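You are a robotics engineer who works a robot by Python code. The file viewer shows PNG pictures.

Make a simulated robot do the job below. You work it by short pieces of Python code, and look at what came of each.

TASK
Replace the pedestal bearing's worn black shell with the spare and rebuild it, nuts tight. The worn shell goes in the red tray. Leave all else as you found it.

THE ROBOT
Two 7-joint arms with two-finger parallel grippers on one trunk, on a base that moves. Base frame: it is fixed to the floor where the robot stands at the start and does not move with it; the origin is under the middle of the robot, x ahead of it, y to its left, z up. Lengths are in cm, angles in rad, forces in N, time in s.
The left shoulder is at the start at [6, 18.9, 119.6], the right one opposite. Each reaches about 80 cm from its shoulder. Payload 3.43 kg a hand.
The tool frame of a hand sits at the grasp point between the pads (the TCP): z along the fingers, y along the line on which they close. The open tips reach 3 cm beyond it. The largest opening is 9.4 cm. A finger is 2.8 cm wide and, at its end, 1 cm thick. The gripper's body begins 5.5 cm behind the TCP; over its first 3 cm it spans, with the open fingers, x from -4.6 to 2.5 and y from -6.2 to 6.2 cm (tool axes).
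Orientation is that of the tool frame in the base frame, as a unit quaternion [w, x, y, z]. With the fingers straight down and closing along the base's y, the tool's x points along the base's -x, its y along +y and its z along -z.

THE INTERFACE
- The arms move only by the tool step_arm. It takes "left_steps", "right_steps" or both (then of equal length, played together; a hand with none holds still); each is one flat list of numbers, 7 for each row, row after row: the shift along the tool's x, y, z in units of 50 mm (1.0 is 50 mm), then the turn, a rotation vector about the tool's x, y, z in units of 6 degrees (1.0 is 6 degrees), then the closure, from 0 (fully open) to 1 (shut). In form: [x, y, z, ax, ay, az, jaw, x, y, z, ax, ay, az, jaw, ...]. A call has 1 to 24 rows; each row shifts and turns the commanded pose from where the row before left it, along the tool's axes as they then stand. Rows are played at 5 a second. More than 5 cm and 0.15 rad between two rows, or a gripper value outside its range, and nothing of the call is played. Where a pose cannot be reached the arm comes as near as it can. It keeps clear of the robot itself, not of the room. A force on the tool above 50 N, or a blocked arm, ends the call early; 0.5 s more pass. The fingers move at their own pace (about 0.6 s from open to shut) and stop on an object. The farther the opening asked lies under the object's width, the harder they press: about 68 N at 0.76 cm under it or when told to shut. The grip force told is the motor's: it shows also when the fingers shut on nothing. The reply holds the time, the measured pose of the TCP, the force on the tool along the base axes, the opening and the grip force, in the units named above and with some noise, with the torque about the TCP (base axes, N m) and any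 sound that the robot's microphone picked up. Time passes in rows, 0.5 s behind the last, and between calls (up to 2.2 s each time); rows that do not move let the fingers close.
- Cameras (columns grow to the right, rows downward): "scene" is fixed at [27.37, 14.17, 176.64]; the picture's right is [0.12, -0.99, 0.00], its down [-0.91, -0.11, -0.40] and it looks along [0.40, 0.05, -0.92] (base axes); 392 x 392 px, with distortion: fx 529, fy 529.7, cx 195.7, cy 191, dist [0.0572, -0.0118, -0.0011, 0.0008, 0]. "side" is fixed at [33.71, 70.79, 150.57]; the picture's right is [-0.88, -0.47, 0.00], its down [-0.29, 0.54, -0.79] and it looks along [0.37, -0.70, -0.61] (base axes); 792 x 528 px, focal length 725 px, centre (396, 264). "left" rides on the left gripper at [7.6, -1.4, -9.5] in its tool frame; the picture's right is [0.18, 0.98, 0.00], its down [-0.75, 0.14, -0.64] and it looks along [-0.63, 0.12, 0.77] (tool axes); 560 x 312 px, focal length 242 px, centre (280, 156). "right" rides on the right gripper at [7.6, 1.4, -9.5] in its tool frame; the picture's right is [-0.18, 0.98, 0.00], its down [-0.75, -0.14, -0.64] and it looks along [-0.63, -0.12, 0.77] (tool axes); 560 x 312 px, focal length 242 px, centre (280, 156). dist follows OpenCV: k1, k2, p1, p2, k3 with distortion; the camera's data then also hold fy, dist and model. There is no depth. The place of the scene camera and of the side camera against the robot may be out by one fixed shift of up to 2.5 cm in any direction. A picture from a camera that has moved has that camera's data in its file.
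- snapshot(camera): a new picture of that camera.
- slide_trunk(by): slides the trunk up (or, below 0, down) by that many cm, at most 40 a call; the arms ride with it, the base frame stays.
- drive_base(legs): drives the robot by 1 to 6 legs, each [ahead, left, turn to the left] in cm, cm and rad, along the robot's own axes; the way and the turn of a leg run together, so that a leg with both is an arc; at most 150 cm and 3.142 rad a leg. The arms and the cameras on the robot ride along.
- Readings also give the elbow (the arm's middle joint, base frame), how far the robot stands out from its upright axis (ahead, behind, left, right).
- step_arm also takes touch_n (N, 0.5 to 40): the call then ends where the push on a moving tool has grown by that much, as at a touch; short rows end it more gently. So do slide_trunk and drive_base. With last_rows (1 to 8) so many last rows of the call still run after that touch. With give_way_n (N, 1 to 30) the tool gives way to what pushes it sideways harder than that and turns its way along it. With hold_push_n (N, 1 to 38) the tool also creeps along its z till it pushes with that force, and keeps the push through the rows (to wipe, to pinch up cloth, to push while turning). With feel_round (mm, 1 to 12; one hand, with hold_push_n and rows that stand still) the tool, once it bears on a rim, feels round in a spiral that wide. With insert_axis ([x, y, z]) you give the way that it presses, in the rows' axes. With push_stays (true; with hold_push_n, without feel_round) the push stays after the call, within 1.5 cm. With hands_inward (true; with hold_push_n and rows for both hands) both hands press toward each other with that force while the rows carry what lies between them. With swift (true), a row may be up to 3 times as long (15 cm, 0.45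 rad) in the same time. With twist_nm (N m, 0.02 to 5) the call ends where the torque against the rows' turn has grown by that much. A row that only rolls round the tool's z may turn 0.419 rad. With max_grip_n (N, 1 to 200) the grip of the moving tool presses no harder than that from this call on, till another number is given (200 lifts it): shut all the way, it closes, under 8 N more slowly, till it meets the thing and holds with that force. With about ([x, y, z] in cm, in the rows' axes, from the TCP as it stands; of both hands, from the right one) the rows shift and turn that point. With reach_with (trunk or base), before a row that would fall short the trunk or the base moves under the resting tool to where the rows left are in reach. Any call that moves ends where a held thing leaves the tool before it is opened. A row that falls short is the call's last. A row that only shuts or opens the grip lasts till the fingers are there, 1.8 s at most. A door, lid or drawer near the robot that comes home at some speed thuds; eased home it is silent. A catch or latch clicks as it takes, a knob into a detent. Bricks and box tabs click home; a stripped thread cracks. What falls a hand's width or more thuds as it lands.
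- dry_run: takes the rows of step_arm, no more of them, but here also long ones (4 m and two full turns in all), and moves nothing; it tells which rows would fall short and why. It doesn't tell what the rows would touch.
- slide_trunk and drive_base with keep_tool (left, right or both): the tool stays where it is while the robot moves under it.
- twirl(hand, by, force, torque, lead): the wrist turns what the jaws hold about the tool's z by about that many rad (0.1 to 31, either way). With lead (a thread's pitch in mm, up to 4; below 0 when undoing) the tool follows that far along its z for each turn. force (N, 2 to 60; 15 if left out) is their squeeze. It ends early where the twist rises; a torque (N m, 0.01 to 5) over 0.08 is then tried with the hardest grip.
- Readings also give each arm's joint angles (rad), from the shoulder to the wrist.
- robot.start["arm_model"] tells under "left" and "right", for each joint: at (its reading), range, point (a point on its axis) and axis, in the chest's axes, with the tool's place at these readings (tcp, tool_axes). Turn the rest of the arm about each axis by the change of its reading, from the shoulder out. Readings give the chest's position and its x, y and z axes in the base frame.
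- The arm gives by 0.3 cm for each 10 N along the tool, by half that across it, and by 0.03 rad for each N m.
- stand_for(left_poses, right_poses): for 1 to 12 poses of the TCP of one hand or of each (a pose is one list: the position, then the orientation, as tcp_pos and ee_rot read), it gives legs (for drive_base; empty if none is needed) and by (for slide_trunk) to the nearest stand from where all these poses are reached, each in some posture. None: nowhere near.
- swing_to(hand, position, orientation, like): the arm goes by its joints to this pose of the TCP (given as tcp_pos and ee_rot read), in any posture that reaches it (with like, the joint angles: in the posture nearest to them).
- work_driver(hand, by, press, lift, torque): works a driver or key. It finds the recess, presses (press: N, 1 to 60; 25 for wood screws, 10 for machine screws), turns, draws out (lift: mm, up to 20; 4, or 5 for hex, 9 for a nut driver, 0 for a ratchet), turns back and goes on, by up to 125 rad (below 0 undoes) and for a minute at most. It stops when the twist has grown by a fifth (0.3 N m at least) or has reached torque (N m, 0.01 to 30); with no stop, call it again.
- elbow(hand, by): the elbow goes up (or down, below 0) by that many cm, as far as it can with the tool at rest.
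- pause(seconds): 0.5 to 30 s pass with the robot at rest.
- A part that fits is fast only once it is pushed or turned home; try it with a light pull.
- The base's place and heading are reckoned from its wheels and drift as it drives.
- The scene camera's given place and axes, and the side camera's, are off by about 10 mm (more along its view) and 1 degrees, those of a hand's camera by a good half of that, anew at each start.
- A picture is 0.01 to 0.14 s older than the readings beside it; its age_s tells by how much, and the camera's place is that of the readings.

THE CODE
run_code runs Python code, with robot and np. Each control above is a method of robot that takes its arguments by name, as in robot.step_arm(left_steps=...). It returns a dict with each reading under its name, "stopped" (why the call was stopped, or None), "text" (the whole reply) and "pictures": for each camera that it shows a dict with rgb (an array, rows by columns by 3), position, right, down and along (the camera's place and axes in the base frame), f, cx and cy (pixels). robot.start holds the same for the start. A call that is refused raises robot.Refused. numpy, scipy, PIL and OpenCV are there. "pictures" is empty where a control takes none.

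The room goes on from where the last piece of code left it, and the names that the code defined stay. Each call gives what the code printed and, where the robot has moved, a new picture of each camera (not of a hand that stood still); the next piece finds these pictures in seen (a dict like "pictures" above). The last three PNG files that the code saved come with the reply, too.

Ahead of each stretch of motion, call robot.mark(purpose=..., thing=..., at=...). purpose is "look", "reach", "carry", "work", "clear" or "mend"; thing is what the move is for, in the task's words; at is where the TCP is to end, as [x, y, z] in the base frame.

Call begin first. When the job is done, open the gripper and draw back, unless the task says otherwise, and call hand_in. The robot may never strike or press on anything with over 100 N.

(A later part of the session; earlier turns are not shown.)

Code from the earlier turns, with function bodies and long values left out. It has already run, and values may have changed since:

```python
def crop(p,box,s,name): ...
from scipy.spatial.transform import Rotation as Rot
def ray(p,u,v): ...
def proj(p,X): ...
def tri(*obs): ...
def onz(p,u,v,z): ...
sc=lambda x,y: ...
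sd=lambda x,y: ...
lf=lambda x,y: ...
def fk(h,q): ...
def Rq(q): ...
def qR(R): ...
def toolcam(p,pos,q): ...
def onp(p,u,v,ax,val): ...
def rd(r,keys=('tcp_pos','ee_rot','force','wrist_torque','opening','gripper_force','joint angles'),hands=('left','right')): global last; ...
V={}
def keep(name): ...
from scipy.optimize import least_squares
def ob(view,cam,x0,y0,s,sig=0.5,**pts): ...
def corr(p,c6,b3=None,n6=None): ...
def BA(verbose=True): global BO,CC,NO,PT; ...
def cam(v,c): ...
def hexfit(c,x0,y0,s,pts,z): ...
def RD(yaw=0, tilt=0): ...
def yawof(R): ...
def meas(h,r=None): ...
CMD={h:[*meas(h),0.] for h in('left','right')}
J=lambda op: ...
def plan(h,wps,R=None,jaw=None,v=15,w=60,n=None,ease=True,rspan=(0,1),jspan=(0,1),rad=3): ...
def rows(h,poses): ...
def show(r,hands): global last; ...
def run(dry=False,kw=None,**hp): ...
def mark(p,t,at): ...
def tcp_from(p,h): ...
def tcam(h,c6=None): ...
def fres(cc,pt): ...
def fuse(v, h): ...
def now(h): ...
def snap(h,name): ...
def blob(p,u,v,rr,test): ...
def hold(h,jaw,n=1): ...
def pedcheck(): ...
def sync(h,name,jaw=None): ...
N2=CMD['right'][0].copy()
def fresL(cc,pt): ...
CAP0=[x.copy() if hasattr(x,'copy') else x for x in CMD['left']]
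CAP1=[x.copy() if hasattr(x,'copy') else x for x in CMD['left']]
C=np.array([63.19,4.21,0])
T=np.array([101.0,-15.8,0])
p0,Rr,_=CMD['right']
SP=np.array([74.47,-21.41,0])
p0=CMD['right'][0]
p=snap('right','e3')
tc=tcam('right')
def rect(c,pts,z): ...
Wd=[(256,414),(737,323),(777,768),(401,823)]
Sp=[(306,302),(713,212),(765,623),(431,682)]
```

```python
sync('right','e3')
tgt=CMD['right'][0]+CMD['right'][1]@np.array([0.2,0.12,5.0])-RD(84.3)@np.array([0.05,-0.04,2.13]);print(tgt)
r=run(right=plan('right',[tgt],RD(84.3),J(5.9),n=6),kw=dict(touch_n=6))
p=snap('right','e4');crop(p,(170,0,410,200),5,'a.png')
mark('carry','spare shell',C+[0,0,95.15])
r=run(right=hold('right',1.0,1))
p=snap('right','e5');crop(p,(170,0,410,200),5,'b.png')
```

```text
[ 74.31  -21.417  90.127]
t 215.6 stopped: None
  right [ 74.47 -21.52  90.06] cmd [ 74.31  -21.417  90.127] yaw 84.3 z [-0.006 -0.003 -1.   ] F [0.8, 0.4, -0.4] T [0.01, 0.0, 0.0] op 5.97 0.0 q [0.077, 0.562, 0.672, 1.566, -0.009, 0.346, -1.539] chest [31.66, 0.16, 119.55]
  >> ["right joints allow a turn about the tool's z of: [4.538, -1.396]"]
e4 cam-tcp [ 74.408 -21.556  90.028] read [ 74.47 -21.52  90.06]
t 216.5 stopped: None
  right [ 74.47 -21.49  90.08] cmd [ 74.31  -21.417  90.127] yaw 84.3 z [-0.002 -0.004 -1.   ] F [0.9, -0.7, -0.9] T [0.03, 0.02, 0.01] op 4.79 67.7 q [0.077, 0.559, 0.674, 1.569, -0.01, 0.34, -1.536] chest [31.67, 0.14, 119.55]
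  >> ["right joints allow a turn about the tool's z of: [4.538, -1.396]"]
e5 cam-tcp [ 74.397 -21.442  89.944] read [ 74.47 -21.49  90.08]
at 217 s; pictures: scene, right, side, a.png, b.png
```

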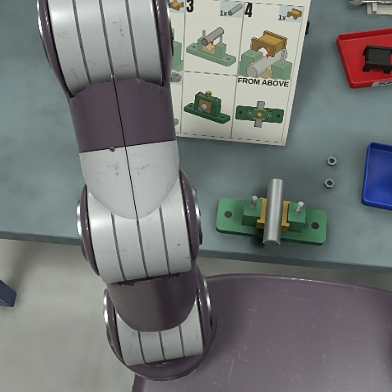

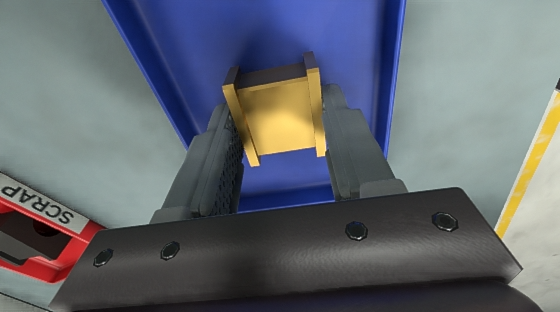

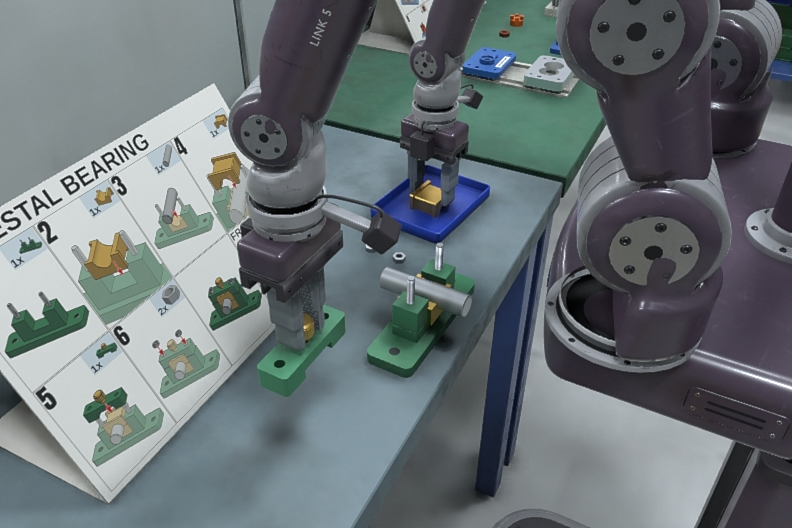

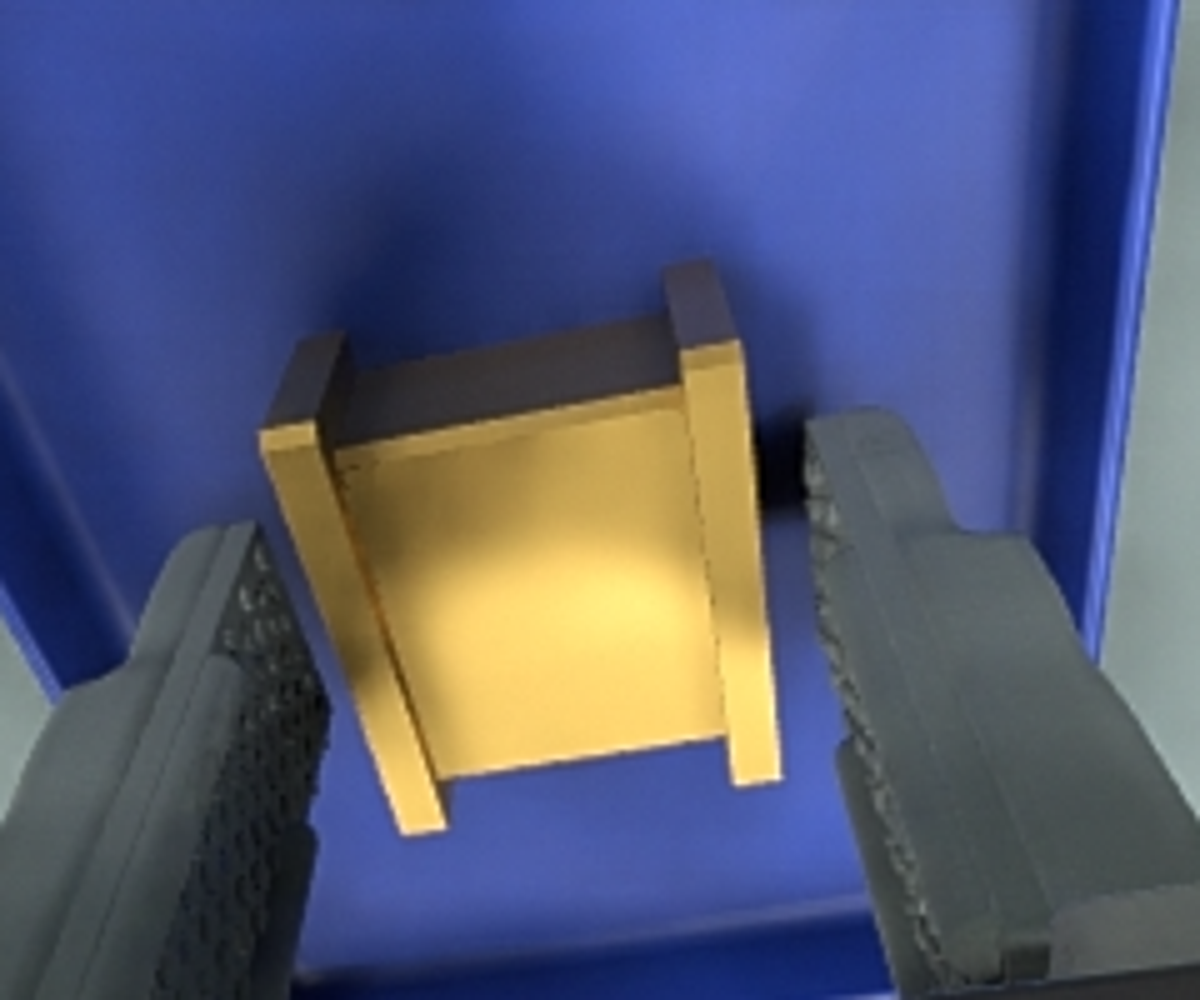

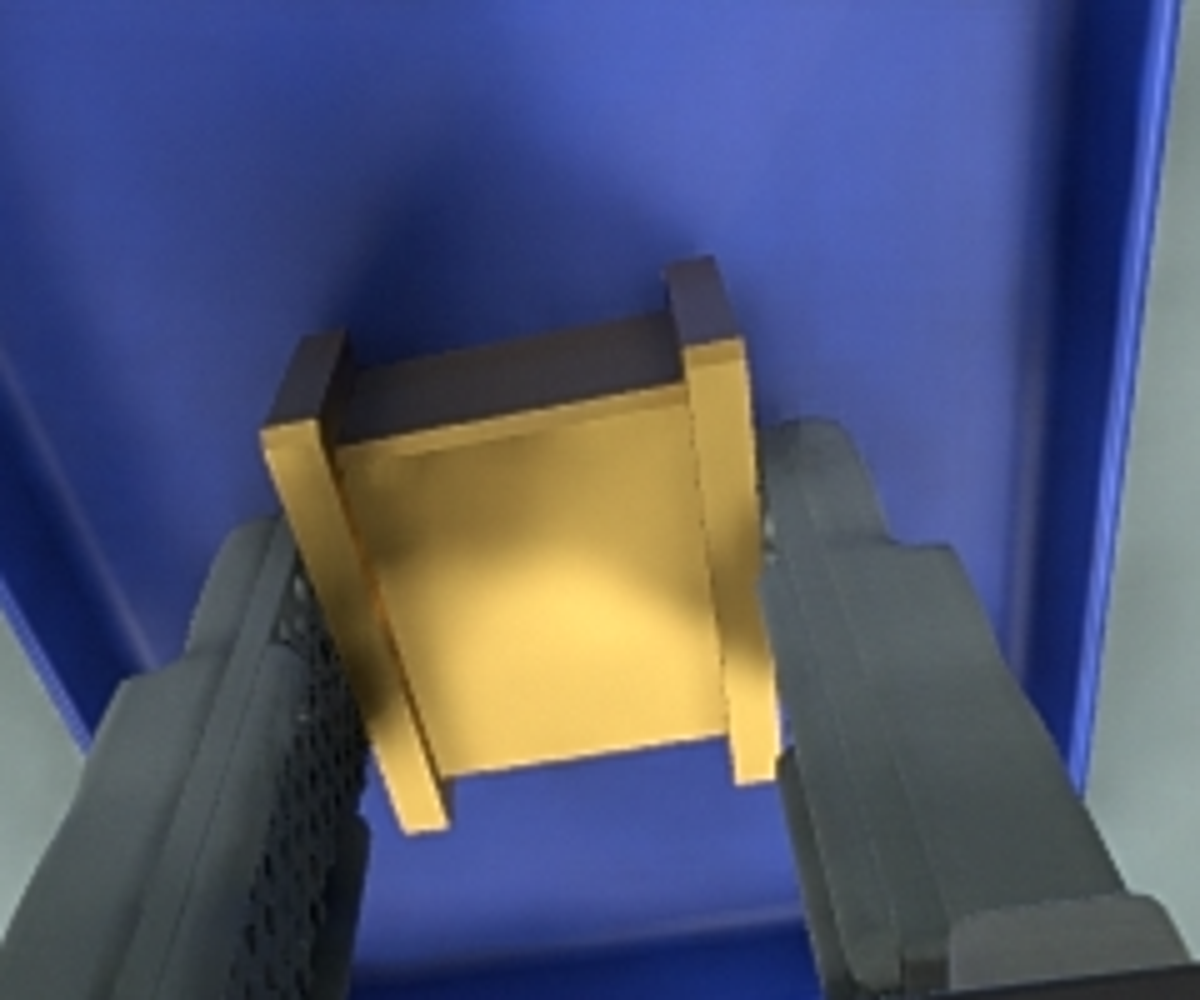

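```python
Sp2=[(260,430),(743,337),(781,780),(404,835)]
so=rect(tc,Sp2,2.1);wo=rect(tc,Wd,2.13)
sync('right','e5',1.0);CMD['right'][0]=(V['e5']['pics']['right']['tcp']+V['e4']['pics']['right']['tcp'])/2
G=np.array([63.22,4.24,0])+RD(88.9)@(wo-so)*[1,1,0];print(G)
p0=CMD['right'][0]
r=run(right=plan('right',[p0+[0,0,9],[68,-7,102.3],G+[0,0,102.8],G+[0,0,96.9]],RD(88.9),n=22,rspan=(.1,.7),rad=2.2))
p=snap('right','f1');crop(p,(170,0,410,200),5,'a.png');c=cam('f1','right')
for n in('studR','studL','pFR','pNR'):print(n,(proj(c,PT[n])-[170,0])*5)
q=robot.snapshot(camera='side')['pictures']['side'];crop(q,(370,200,490,340),7,'c.png')
```

```text
2.1 c [-0.111 -0.028  2.1  ] len 4.843 wid 5.626 ang 89.95 -179.44
2.13 c [ 0.052 -0.042  2.13 ] len 4.798 wid 5.587 ang 90.13 -179.48
[63.231  4.077  0.   ]
t 221.5 stopped: None
  right [63.16  4.09 97.02] cmd [63.231  4.077 96.9  ] yaw 89.1 z [-0.003  0.    -1.   ] F [0.1, 0.4, -3.4] T [-0.02, 0.0, 0.0] op 4.79 67.7 q [-0.724, 0.314, 0.649, 1.756, 0.005, 0.424, -0.833] chest [31.69, 0.38, 119.6]
  >> ["right joints allow a turn about the tool's z of: [3.84, -2.094]"]
f1 cam-tcp [63.22   4.036 96.982] read [63.16  4.09 97.02]
studR [470.912 294.48 ]
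studL [606.79  891.281]
pFR [304.552  64.751]
pNR [623.71   -1.674]
at 221 s; pictures: scene, right, side, a.png, c.png
```

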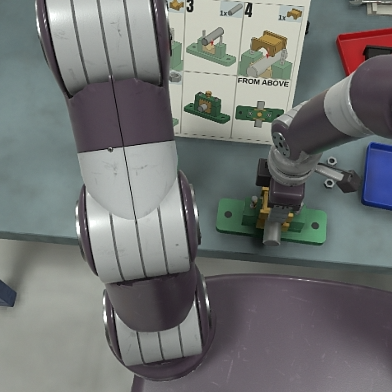

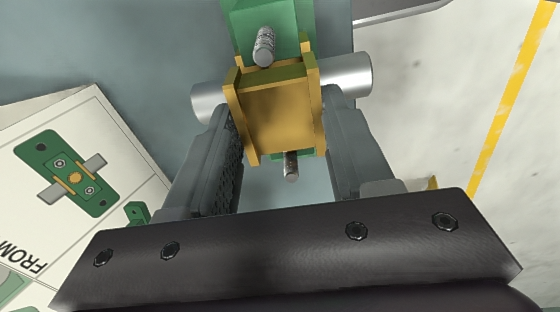

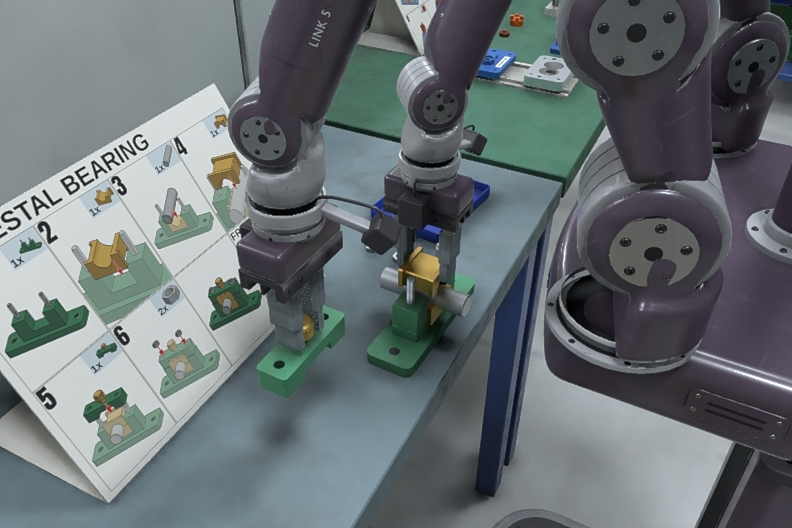

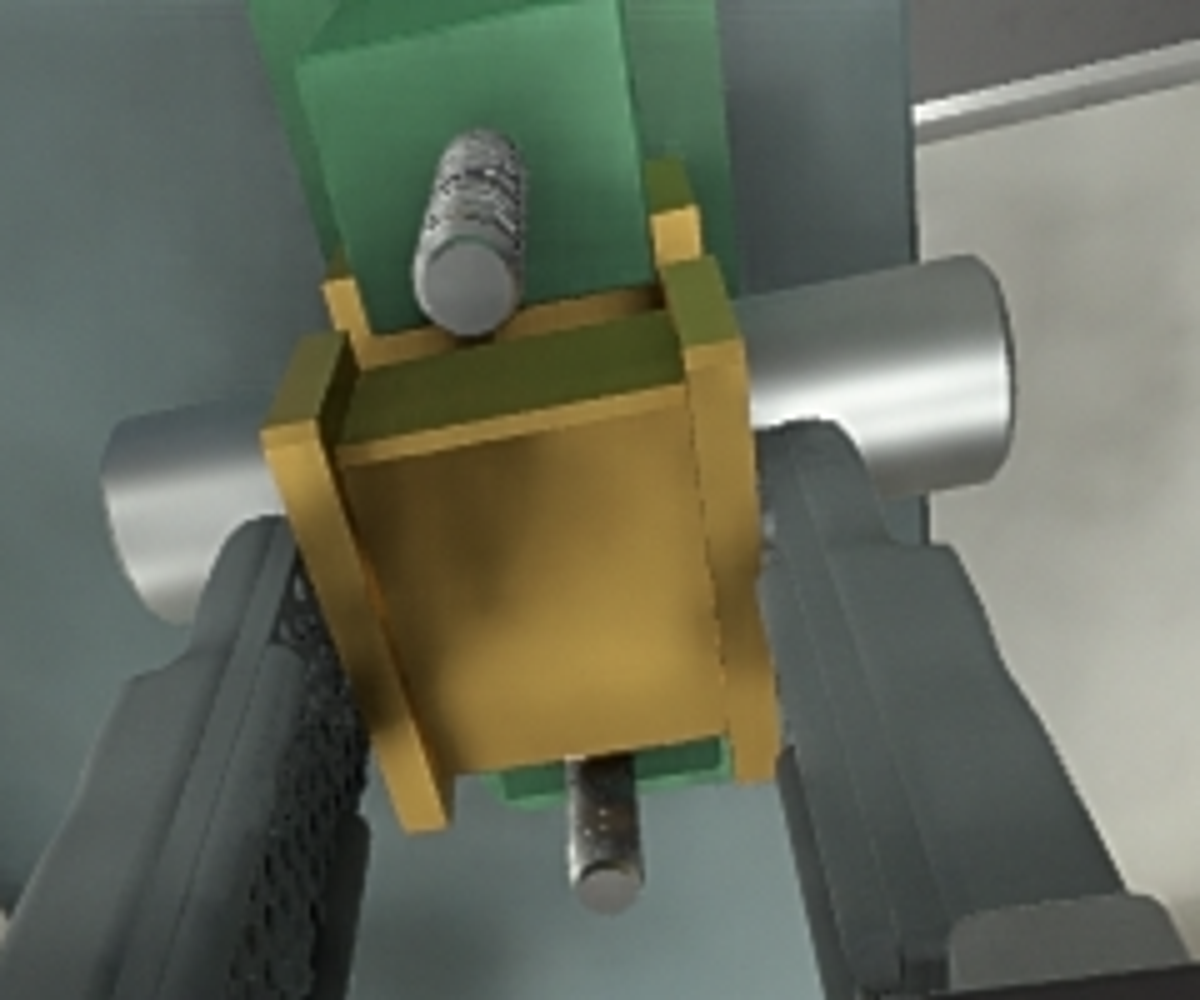

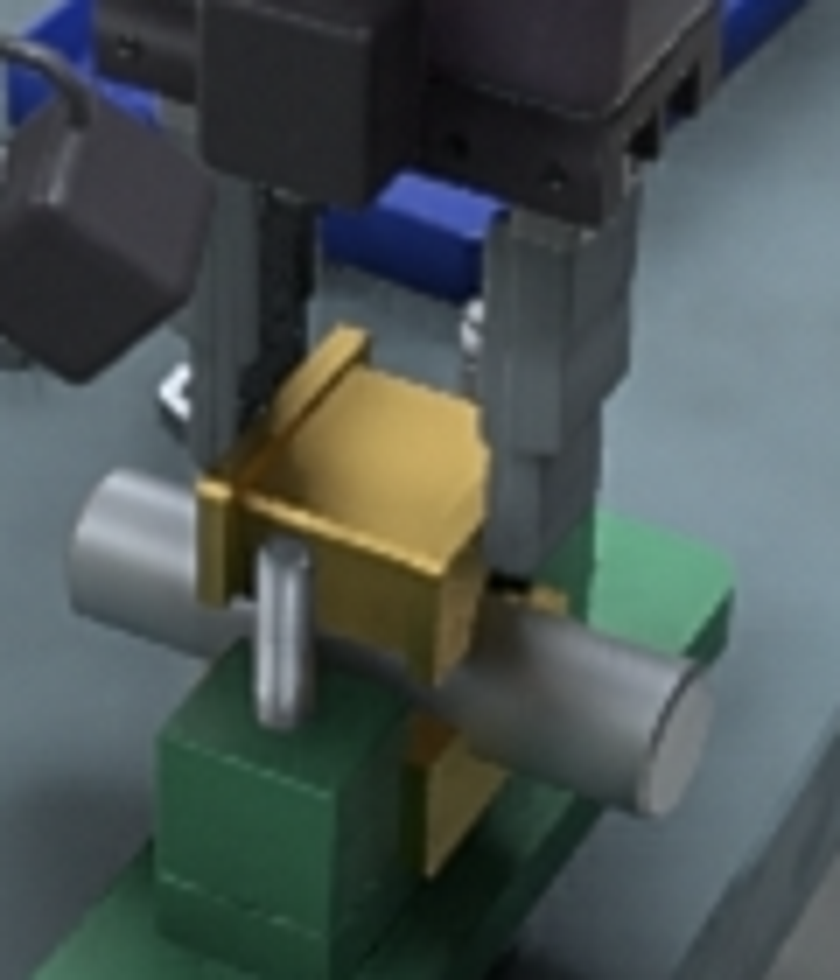

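```python
f=lambda pts,z:np.array([onz(tc,170+x/5,y/5,z) for x,y in pts])
print('worn',f([(295,325),(711,240)],4.63),f([(335,243),(689,170)],4.63+3.12))
print('spare',f([(301,338),(714,256)],4.58),f([(322,284),(696,205)],4.58+1.87))
print('d4 studs',f([(472,234),(604,817)],98.28-95.36).mean(0),'f1',f([(467,288),(607,889)],97.0-95.36).mean(0), f([(467,288),(607,889)],97.0-95.36),f([(472,234),(604,817)],98.28-95.36))
```

```text
worn [[ 2.837 -2.424  4.63 ]
 [ 2.847  2.379  4.63 ]] [[ 2.809 -2.394  7.75 ]
 [ 2.792  2.403  7.75 ]]
spare [[ 2.697 -2.391  4.58 ]
 [ 2.688  2.39   4.58 ]] [[ 2.698 -2.418  6.45 ]
 [ 2.72   2.366  6.45 ]]
d4 studs [0.013 0.011 2.92 ] f1 [-0.078 -0.001  1.64 ] [[ 3.792  0.005  1.64 ]
 [-3.948 -0.006  1.64 ]] [[ 3.878  0.006  2.92 ]
 [-3.852  0.015  2.92 ]]
at 221 s; pictures: none, as the robot has not moved
```

```python
p0=CMD['right'][0]
r=run(right=plan('right',[p0+[0.02,-0.02,-2.15]],n=11,ease=False),kw=dict(touch_n=8))
p=snap('right','f2');crop(p,(170,0,410,200),5,'a.png')
q=robot.snapshot(camera='side')['pictures']['side'];crop(q,(370,200,490,340),7,'c.png')
```

```text
t 224.5 stopped: stopped in row 11 (right hand): the force on the tool changed by as much as was asked; the commanded pose now lies on the row's line, as far along as the tool got
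  right [63.14  4.11 95.17] cmd [63.14  4.11 95.17] yaw 89.0 z [-0.003  0.    -1.   ] F [0.0, 0.1, -2.8] T [-0.01, 0.03, -0.01] op 4.79 68.1 q [-0.724, 0.36, 0.67, 1.733, 0.007, 0.379, -0.833] chest [31.7, 0.38, 119.59]
  >> ["right joints allow a turn about the tool's z of: [3.84, -2.094]", "stopped in row 11 (right hand): the force on the tool changed by as much as was asked; the commanded pose now lies on the row's line, as far along as the tool got"]
f2 cam-tcp [63.188  4.15  95.184] read [63.14  4.11 95.17]
at 224 s; pictures: scene, right, side, a.png, c.png
```

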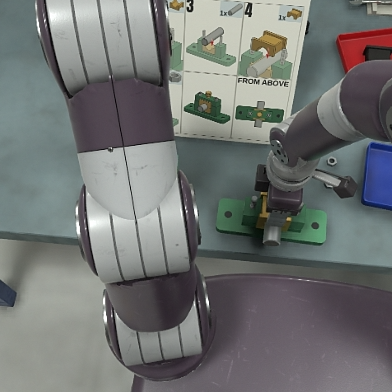

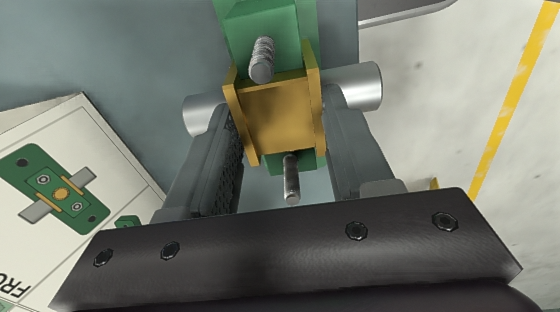

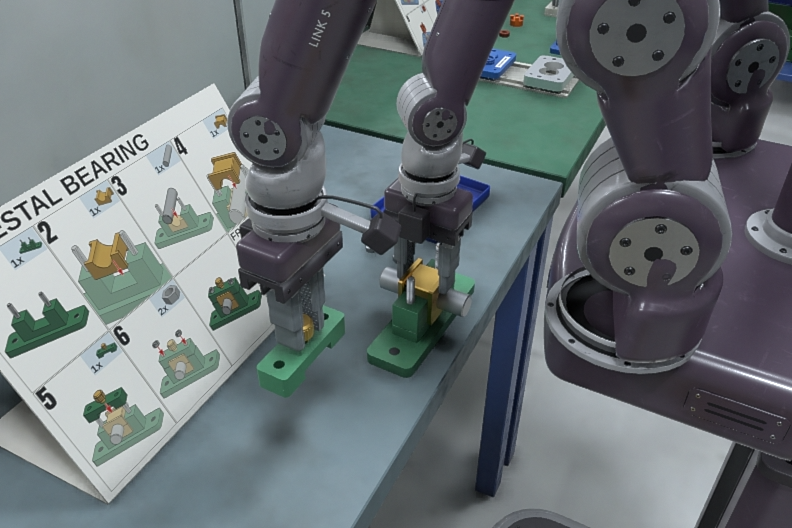

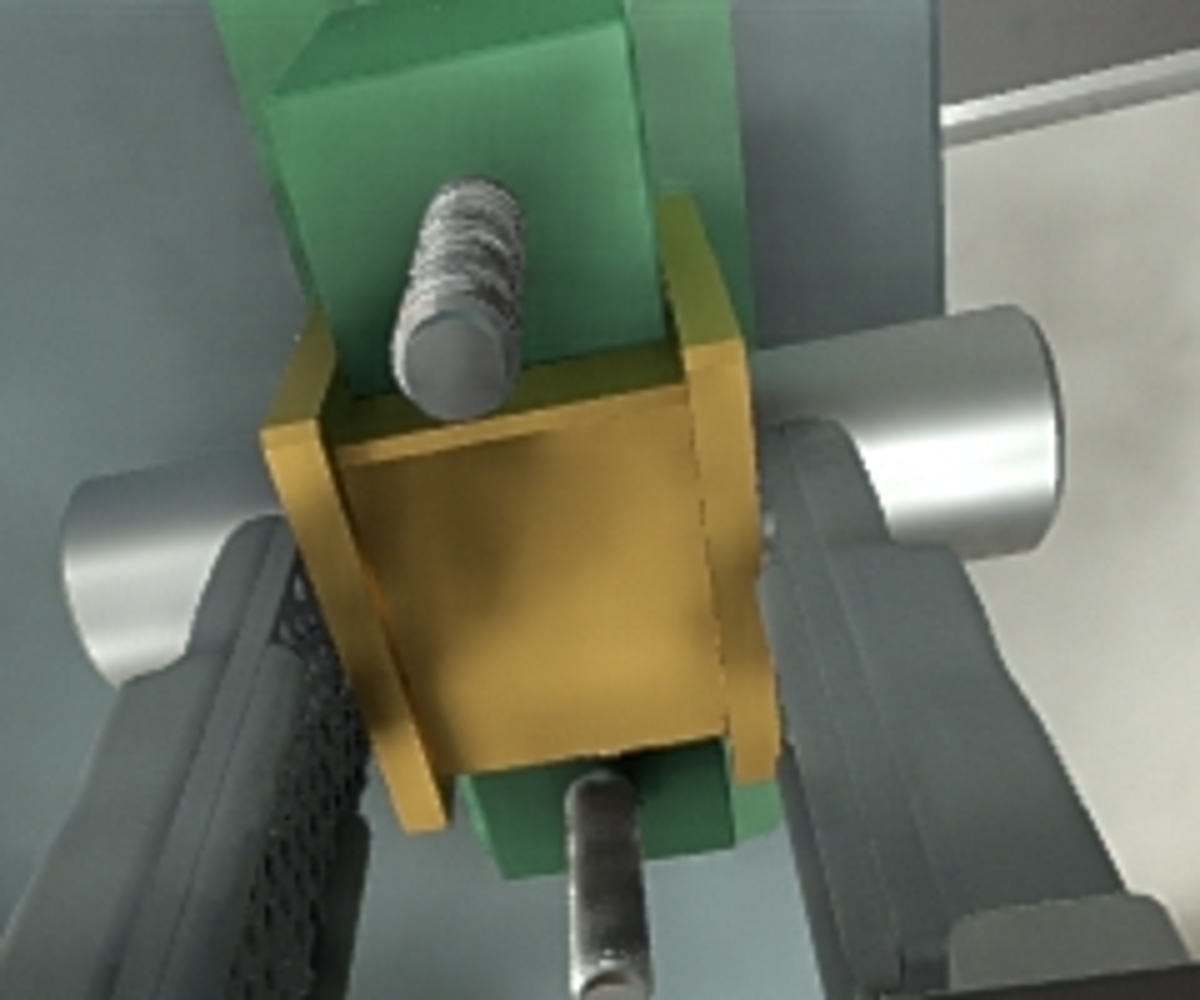

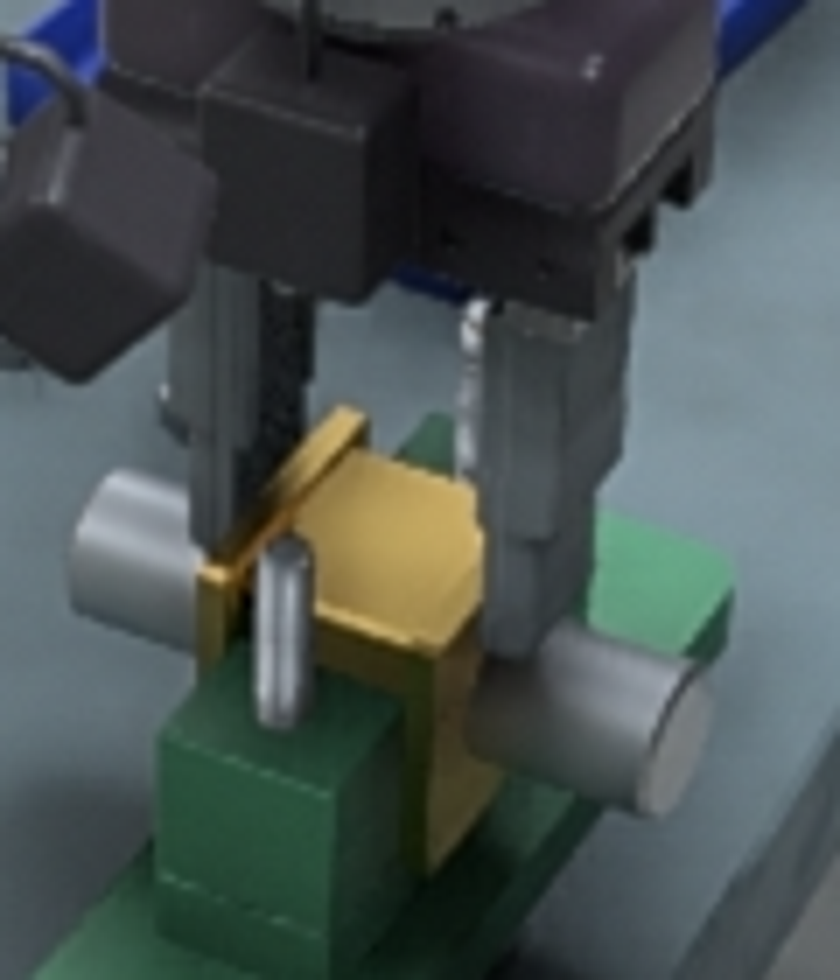

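```python
sync('right','f2');CMD['right'][1]=RD(89)
mark('clear','spare shell',N2+[0,0,2.5])
r=run(right=hold('right',J(6.0),1))
p=snap('right','f3');crop(p,(170,0,410,200),5,'a.png')
p0=CMD['right'][0]
pr_=plan('right',[p0+[0,0,6.5],[74.5,-4.5,101.5],N2+[0,0,7.5],N2+[0,0,2.4]],RD(130),J(2.9),n=18,rspan=(.2,.9),jspan=(.3,.7),rad=2)
pl=plan('left',[CAP1[0]+[0,3,1],CAP1[0]],n=14)
mark('carry','bearing cap',CAP0[0])
r=run(right=pr_+[pr_[-1]]*6,left=hold('left',1.0,10)+pl)
p=snap('left','g1');crop(p,(150,10,400,190),5,'b.png')
q=robot.snapshot(camera='side')['pictures']['side'];crop(q,(370,200,490,340),7,'c.png')
```

```text
t 225.4 stopped: None
  right [63.13  4.14 95.19] cmd [63.164  4.13  95.177] yaw 88.9 z [ 0.004 -0.001 -1.   ] F [0.1, -0.3, 0.0] T [0.01, 0.02, -0.03] op 5.99 0.2 q [-0.728, 0.354, 0.674, 1.74, -0.007, 0.37, -0.817] chest [31.68, 0.38, 119.6]
  >> ["right joints allow a turn about the tool's z of: [3.84, -2.094]"]
f3 cam-tcp [63.194  4.076 95.162] read [63.13  4.14 95.19]
t 231.3 stopped: None
  right [77.15 -7.02 90.48] cmd [77.328 -6.835 90.49 ] yaw 129.9 z [ 0.001  0.002 -1.   ] F [-0.4, -0.6, 0.0] T [-0.02, 0.01, -0.01] op 3.08 0.0 q [-0.286, 0.668, 0.583, 1.426, 0.0, 0.459, -1.979] chest [31.69, 0.11, 119.61]
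  left [ 63.18   4.2  102.73] cmd [ 63.214   4.218 102.7  ] yaw -1.0 z [ 0.002 -0.004 -1.   ] F [-0.9, 0.4, -5.0] T [0.0, -0.01, 0.02] op 2.33 67.8 q [-0.529, 0.276, 0.262, 2.19, 0.002, 0.408, 0.504] chest [31.69, 0.11, 119.61]
  >> ["left joints allow a turn about the tool's z of: [3.491, -2.443]", "right joints allow a turn about the tool's z of: [4.887, -0.873]"]
g1 cam-tcp [ 63.083   4.291 102.752] read [ 63.18   4.2  102.73]
at 231 s; pictures: scene, right, left, side, a.png, b.png, c.png
```

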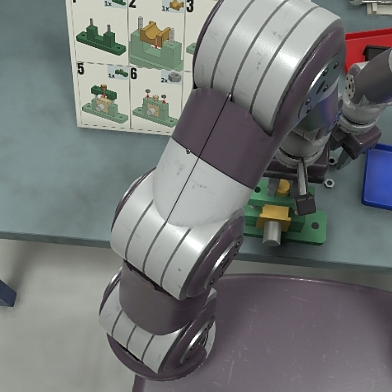

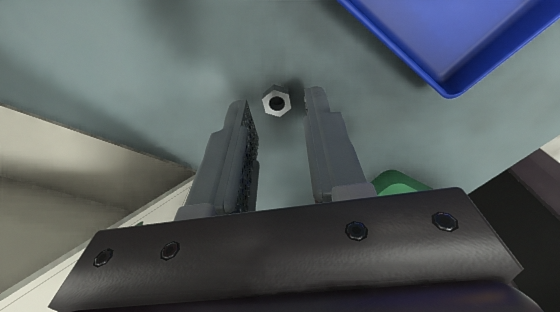

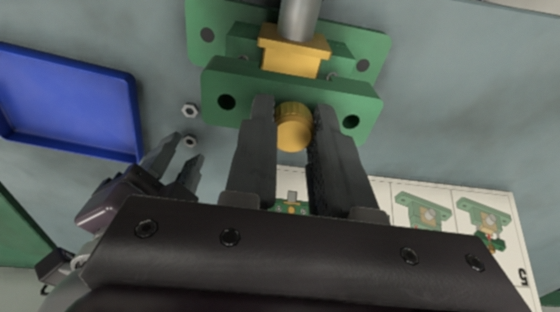

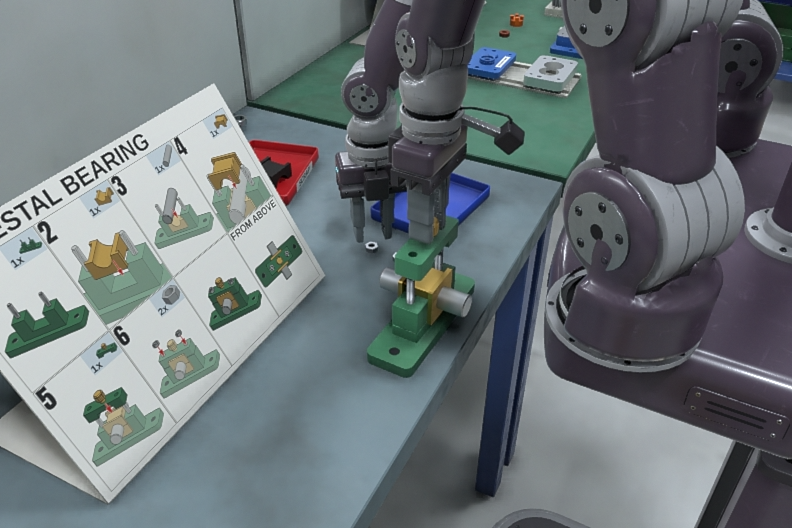

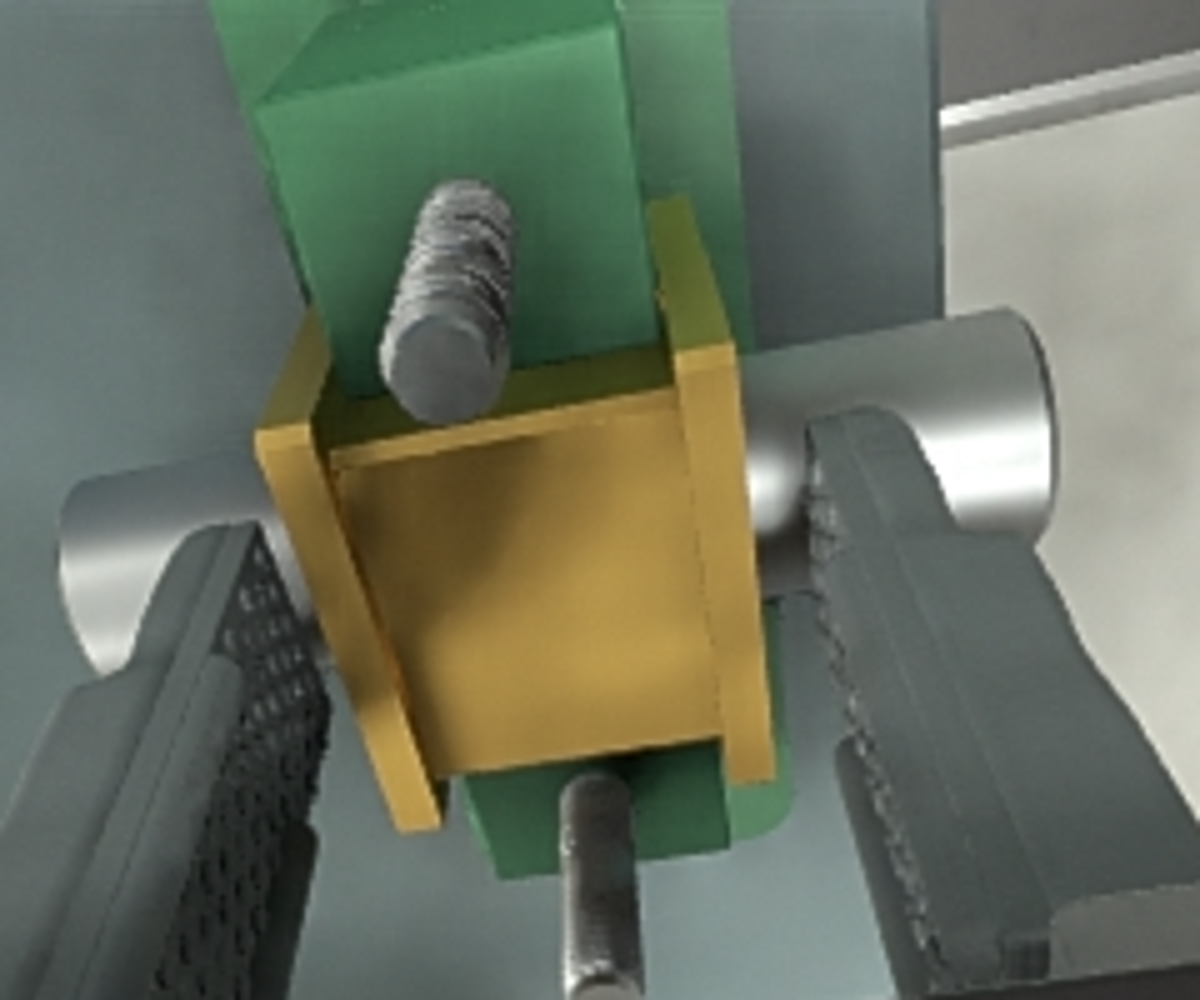

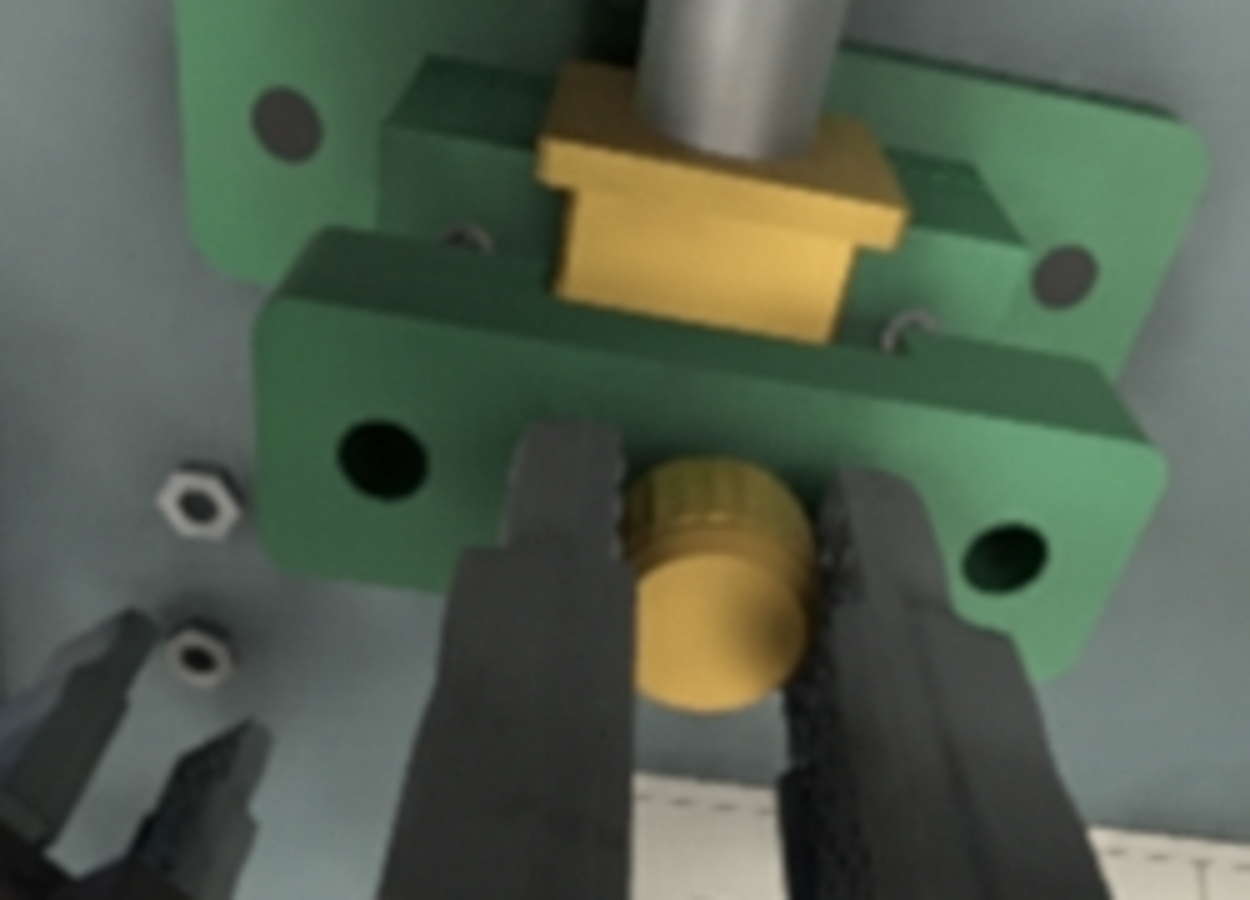

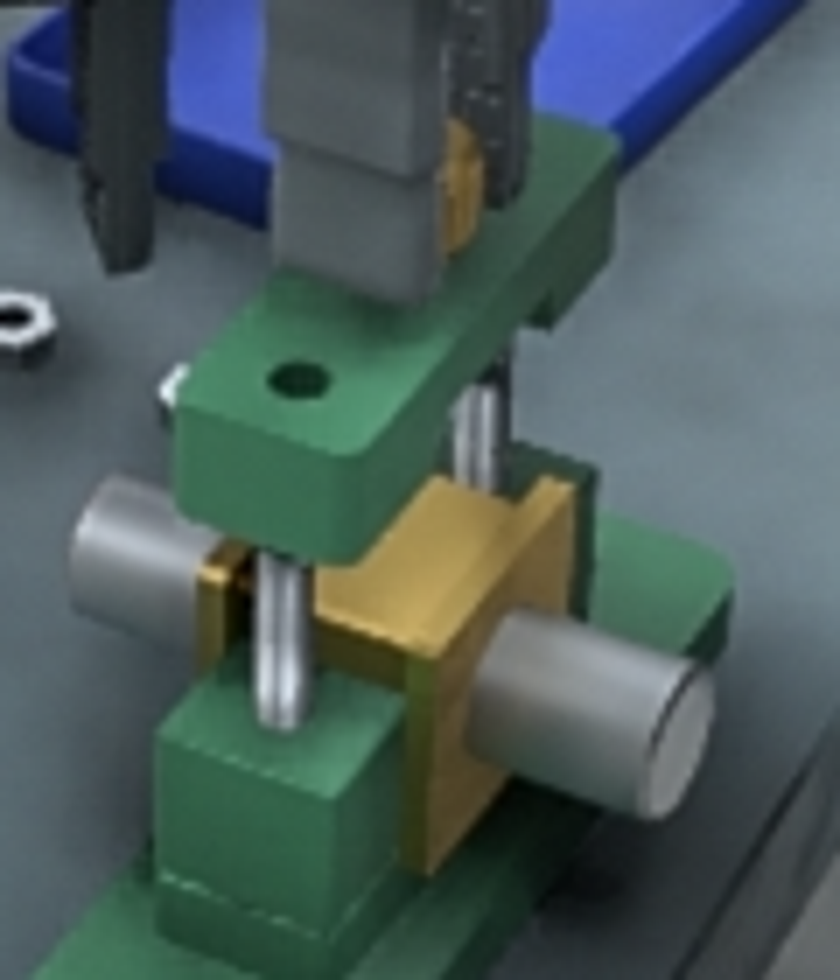

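```python
tl=tcam('left')
fl=lambda pts,z:np.array([onz(tl,150+x/5,10+y/5,z) for x,y in pts])
capholes=fl([(383,459),(1005,558)],97.92-94.25);studs5=fl([(360,507),(1020,613)],97.92-95.36)
print(capholes,studs5,np.linalg.norm(capholes[0]-capholes[1]),np.linalg.norm(studs5[0]-studs5[1]))
def pnp(h,view,ob_,sig=.3):
    p=V[view]['pics'][h];t0,Rr=p['tcp'],p['R'];c=tcam(h)
    def res(x):
        R=Rot.from_rotvec(x[3:]).as_matrix()@Rr
        return np.r_[np.ravel([(proj(c,R.T@(PT[n]-t0-x[:3]))-uv)/sig for n,uv in ob_.items()]),x[:3]/.07,x[3:]/.002]
    s=least_squares(res,np.zeros(6));R=Rot.from_rotvec(s.x[3:]).as_matrix()@Rr
    print(view,'tcp',t0+s.x[:3],'yaw %.2f'%yawof(R),R[:,2],'cost %.1f'%s.cost);return t0+s.x[:3],R
U=lambda **k:{n:np.array([150+x/5,10+y/5]) for n,(x,y) in k.items()}
for v,o in [('c5',U(holeR=(207,194),studR=(360,507),studL=(1020,613),n1=(124,612),n2=(132,775))),('c6',U(holeR=(279,118),holeL=(1061,271),n1=(191,502),n2=(192,655),pNR=(377,111),pNL=(1022,239))),('g1',U(holeR=(287,125),holeL=(1064,277),n1=(198,507),n2=(198,658),pNR=(385,121),pNL=(1027,246)))]:
    t,R=pnp('left',v,o);print('  hole bottoms',[t+R@(x+[0,0,2.7]) for x in capholes])
print(PT['studR'],PT['studL'])
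```

```text
[[ 0.069 -3.852  3.67 ]
 [ 0.127  3.897  3.67 ]] [[ 0.045 -3.912  2.56 ]
 [ 0.05   3.861  2.56 ]] 7.74924367583473 7.773030962222035
c5 tcp [63.243  4.221 97.893] yaw -1.14 [ 0.001  0.    -1.   ] cost 0.8
  hole bottoms [array([63.105,  0.371, 91.523]), array([63.2  ,  8.12 , 91.523])]
c6 tcp [ 63.243   4.254 102.714] yaw -1.18 [ 0.001 -0.002 -1.   ] cost 2.3
  hole bottoms [array([63.099,  0.392, 96.351]), array([63.2  ,  8.141, 96.336])]
g1 tcp [ 63.126   4.153 102.756] yaw -1.19 [ 0.    -0.004 -1.   ] cost 4.0
  hole bottoms [array([62.979,  0.28 , 96.401]), array([63.082,  8.028, 96.372])]
[63.091  0.326 95.385] [63.273  8.079 95.327]
at 231 s; pictures: none, as the robot has not moved
```

```python
p0=CMD['left'][0]
r=run(left=plan('left',[p0+[0.15,0.04,-0.7]],RD(-1.4),n=3))
p=snap('left','g2');crop(p,(150,10,400,190),5,'b.png')
def refine(p,uv,rr,dark=True):
    im=p['rgb'].astype(float);g=im[...,1]-im[...,0] if not dark else im.mean(2)
    Y,X=np.mgrid[:im.shape[0],:im.shape[1]]
    for _ in range(3):
        d=np.hypot(X+.5-uv[0],Y+.5-uv[1]);lo=np.median(g[d<2.5]);hi=np.median(g[(d>rr-1.5)&(d<rr)])
        w=np.clip((hi-g)/(hi-lo)*2-.5,0,1)*(d<rr);uv=np.array([(w*(X+.5)).sum(),(w*(Y+.5)).sum()])/w.sum()
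    return uv
for v in('c6','g1','g2'):
    o={n:refine(V[v]['pics']['left'],proj(cam(v,'left'),PT[n]),10,False) for n in('holeR','holeL')}
    print({n:(x-[150,10])*5 for n,x in o.items()})
    t,R=pnp('left',v,o,.2);print('  hole bottoms',[t+R@(x+[0,0,2.7]) for x in capholes])
```

```text
t 232.2 stopped: None
  left [ 63.4    4.25 102.06] cmd [ 63.364   4.258 102.   ] yaw -1.0 z [ 0.002 -0.004 -1.   ] F [0.0, 0.9, -5.8] T [0.0, 0.0, 0.01] op 2.33 67.7 q [-0.524, 0.293, 0.272, 2.183, 0.002, 0.387, 0.499] chest [31.69, 0.11, 119.61]
  >> ["left joints allow a turn about the tool's z of: [3.491, -2.443]"]
g2 cam-tcp [ 63.266   4.225 102.12 ] read [ 63.4    4.25 102.06]
{'holeR': array([280.092, 117.831]), 'holeL': array([1061.114,  271.17 ])}
c6 tcp [ 63.235   4.221 102.695] yaw -1.13 [ 0.001 -0.002 -1.   ] cost 0.3
  hole bottoms [array([63.099,  0.36 , 96.332]), array([63.193,  8.108, 96.318])]
{'holeR': array([288.144, 125.523]), 'holeL': array([1064.228,  277.408])}
g1 tcp [ 63.108   4.132 102.76 ] yaw -1.11 [ 0.001 -0.004 -1.   ] cost 1.9
  hole bottoms [array([62.971,  0.256, 96.406]), array([63.063,  8.004, 96.374])]
{'holeR': array([273.291, 125.53 ]), 'holeL': array([1070.346,  281.578])}
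g2 tcp [ 63.282   4.23  102.079] yaw -1.11 [-0.001 -0.004 -1.   ] cost 0.4
  hole bottoms [array([63.135,  0.356, 95.724]), array([63.226,  8.105, 95.694])]
at 232 s; pictures: scene, left, side, b.png
```

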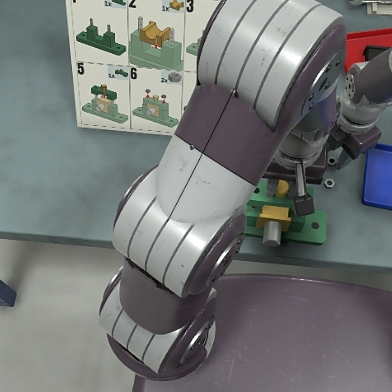

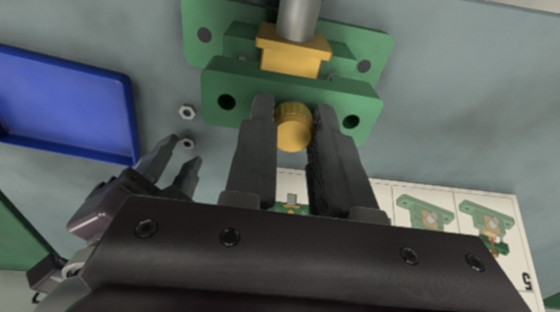

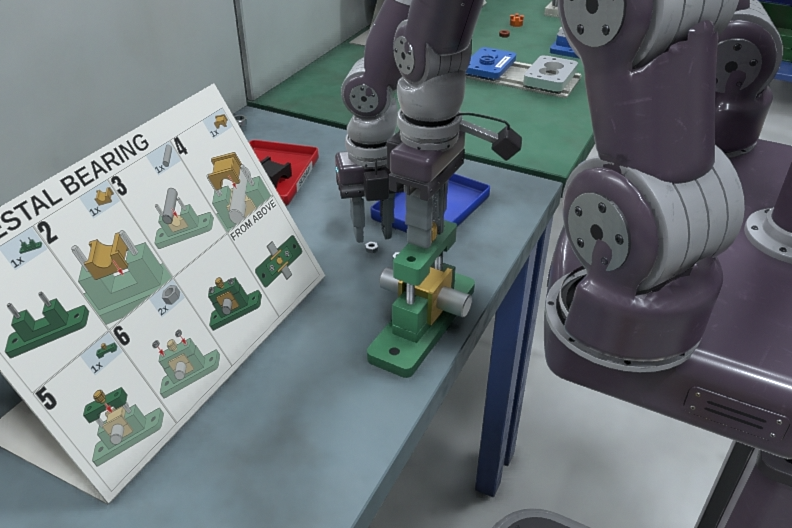

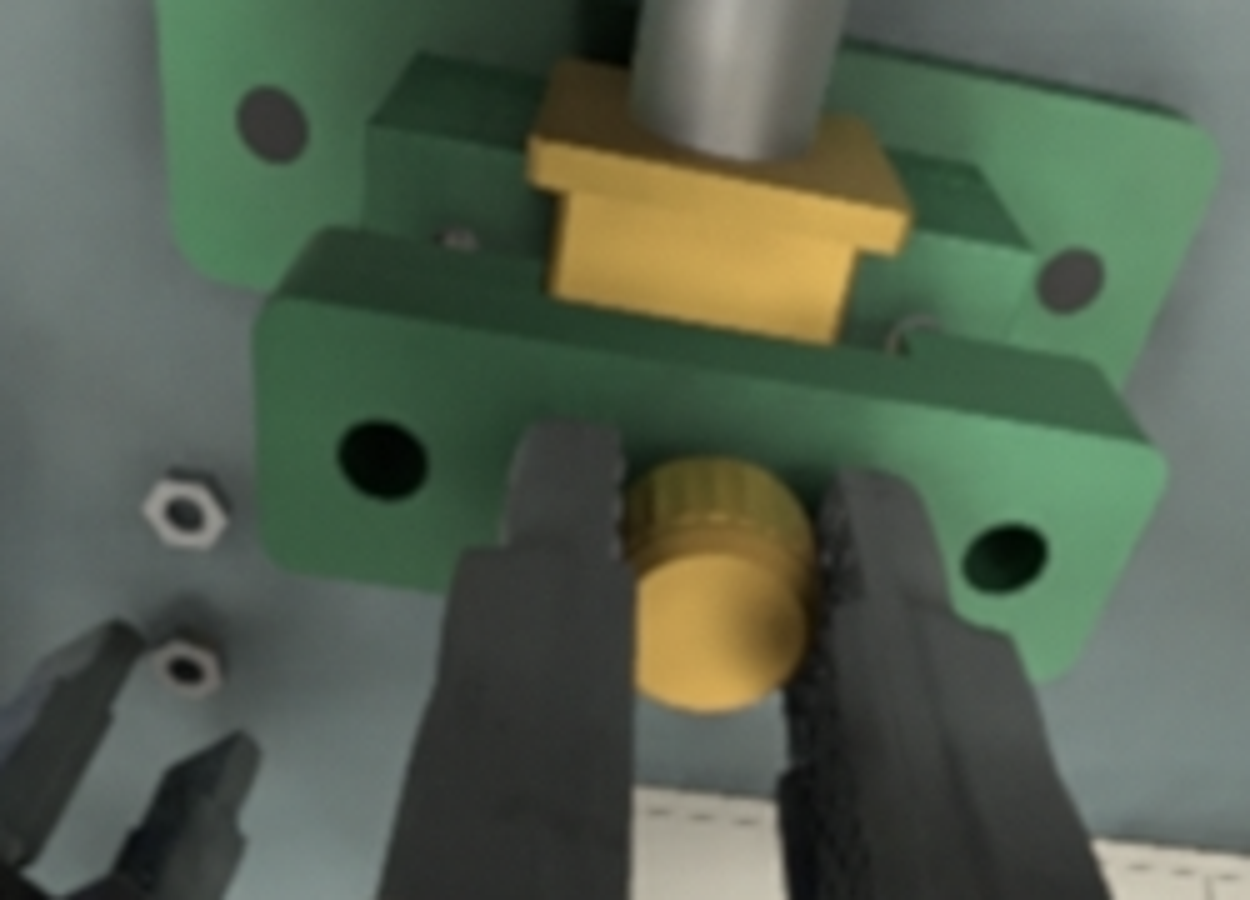

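```python
p0=CMD['left'][0]
zs=[-.2,-.4,-.6,-.85,-1.2,-1.6,-2.0,-2.4,-2.8,-3.15,-3.45,-3.7,-3.9,-4.1,-4.3,-4.5]
r=run(left=[(p0+[0,-0.02,z],CMD['left'][1],1.0) for z in zs],kw=dict(touch_n=10))
p=snap('left','g3');crop(p,(150,10,400,190),5,'b.png')
q=robot.snapshot(camera='side')['pictures']['side'];crop(q,(370,200,490,340),7,'c.png')
```

```text
t 234.9 stopped: stopped in row 11 (left hand): the force on the tool changed by as much as was asked; the commanded pose now lies on the row's line, as far along as the tool got
  left [63.4   4.27 99.32] cmd [63.4   4.27 99.32] yaw -1.4 z [ 0.004  0.002 -1.   ] F [-1.6, 1.0, -4.2] T [-0.01, -0.05, -0.02] op 2.33 67.9 q [-0.525, 0.358, 0.316, 2.161, -0.012, 0.304, 0.513] chest [31.52, 0.05, 119.45]
  >> ["left joints allow a turn about the tool's z of: [3.491, -2.443]", "stopped in row 11 (left hand): the force on the tool changed by as much as was asked; the commanded pose now lies on the row's line, as far along as the tool got"]
g3 cam-tcp [63.315  4.374 99.364] read [63.4   4.27 99.32]
at 235 s; pictures: scene, left, side, b.png, c.png
```

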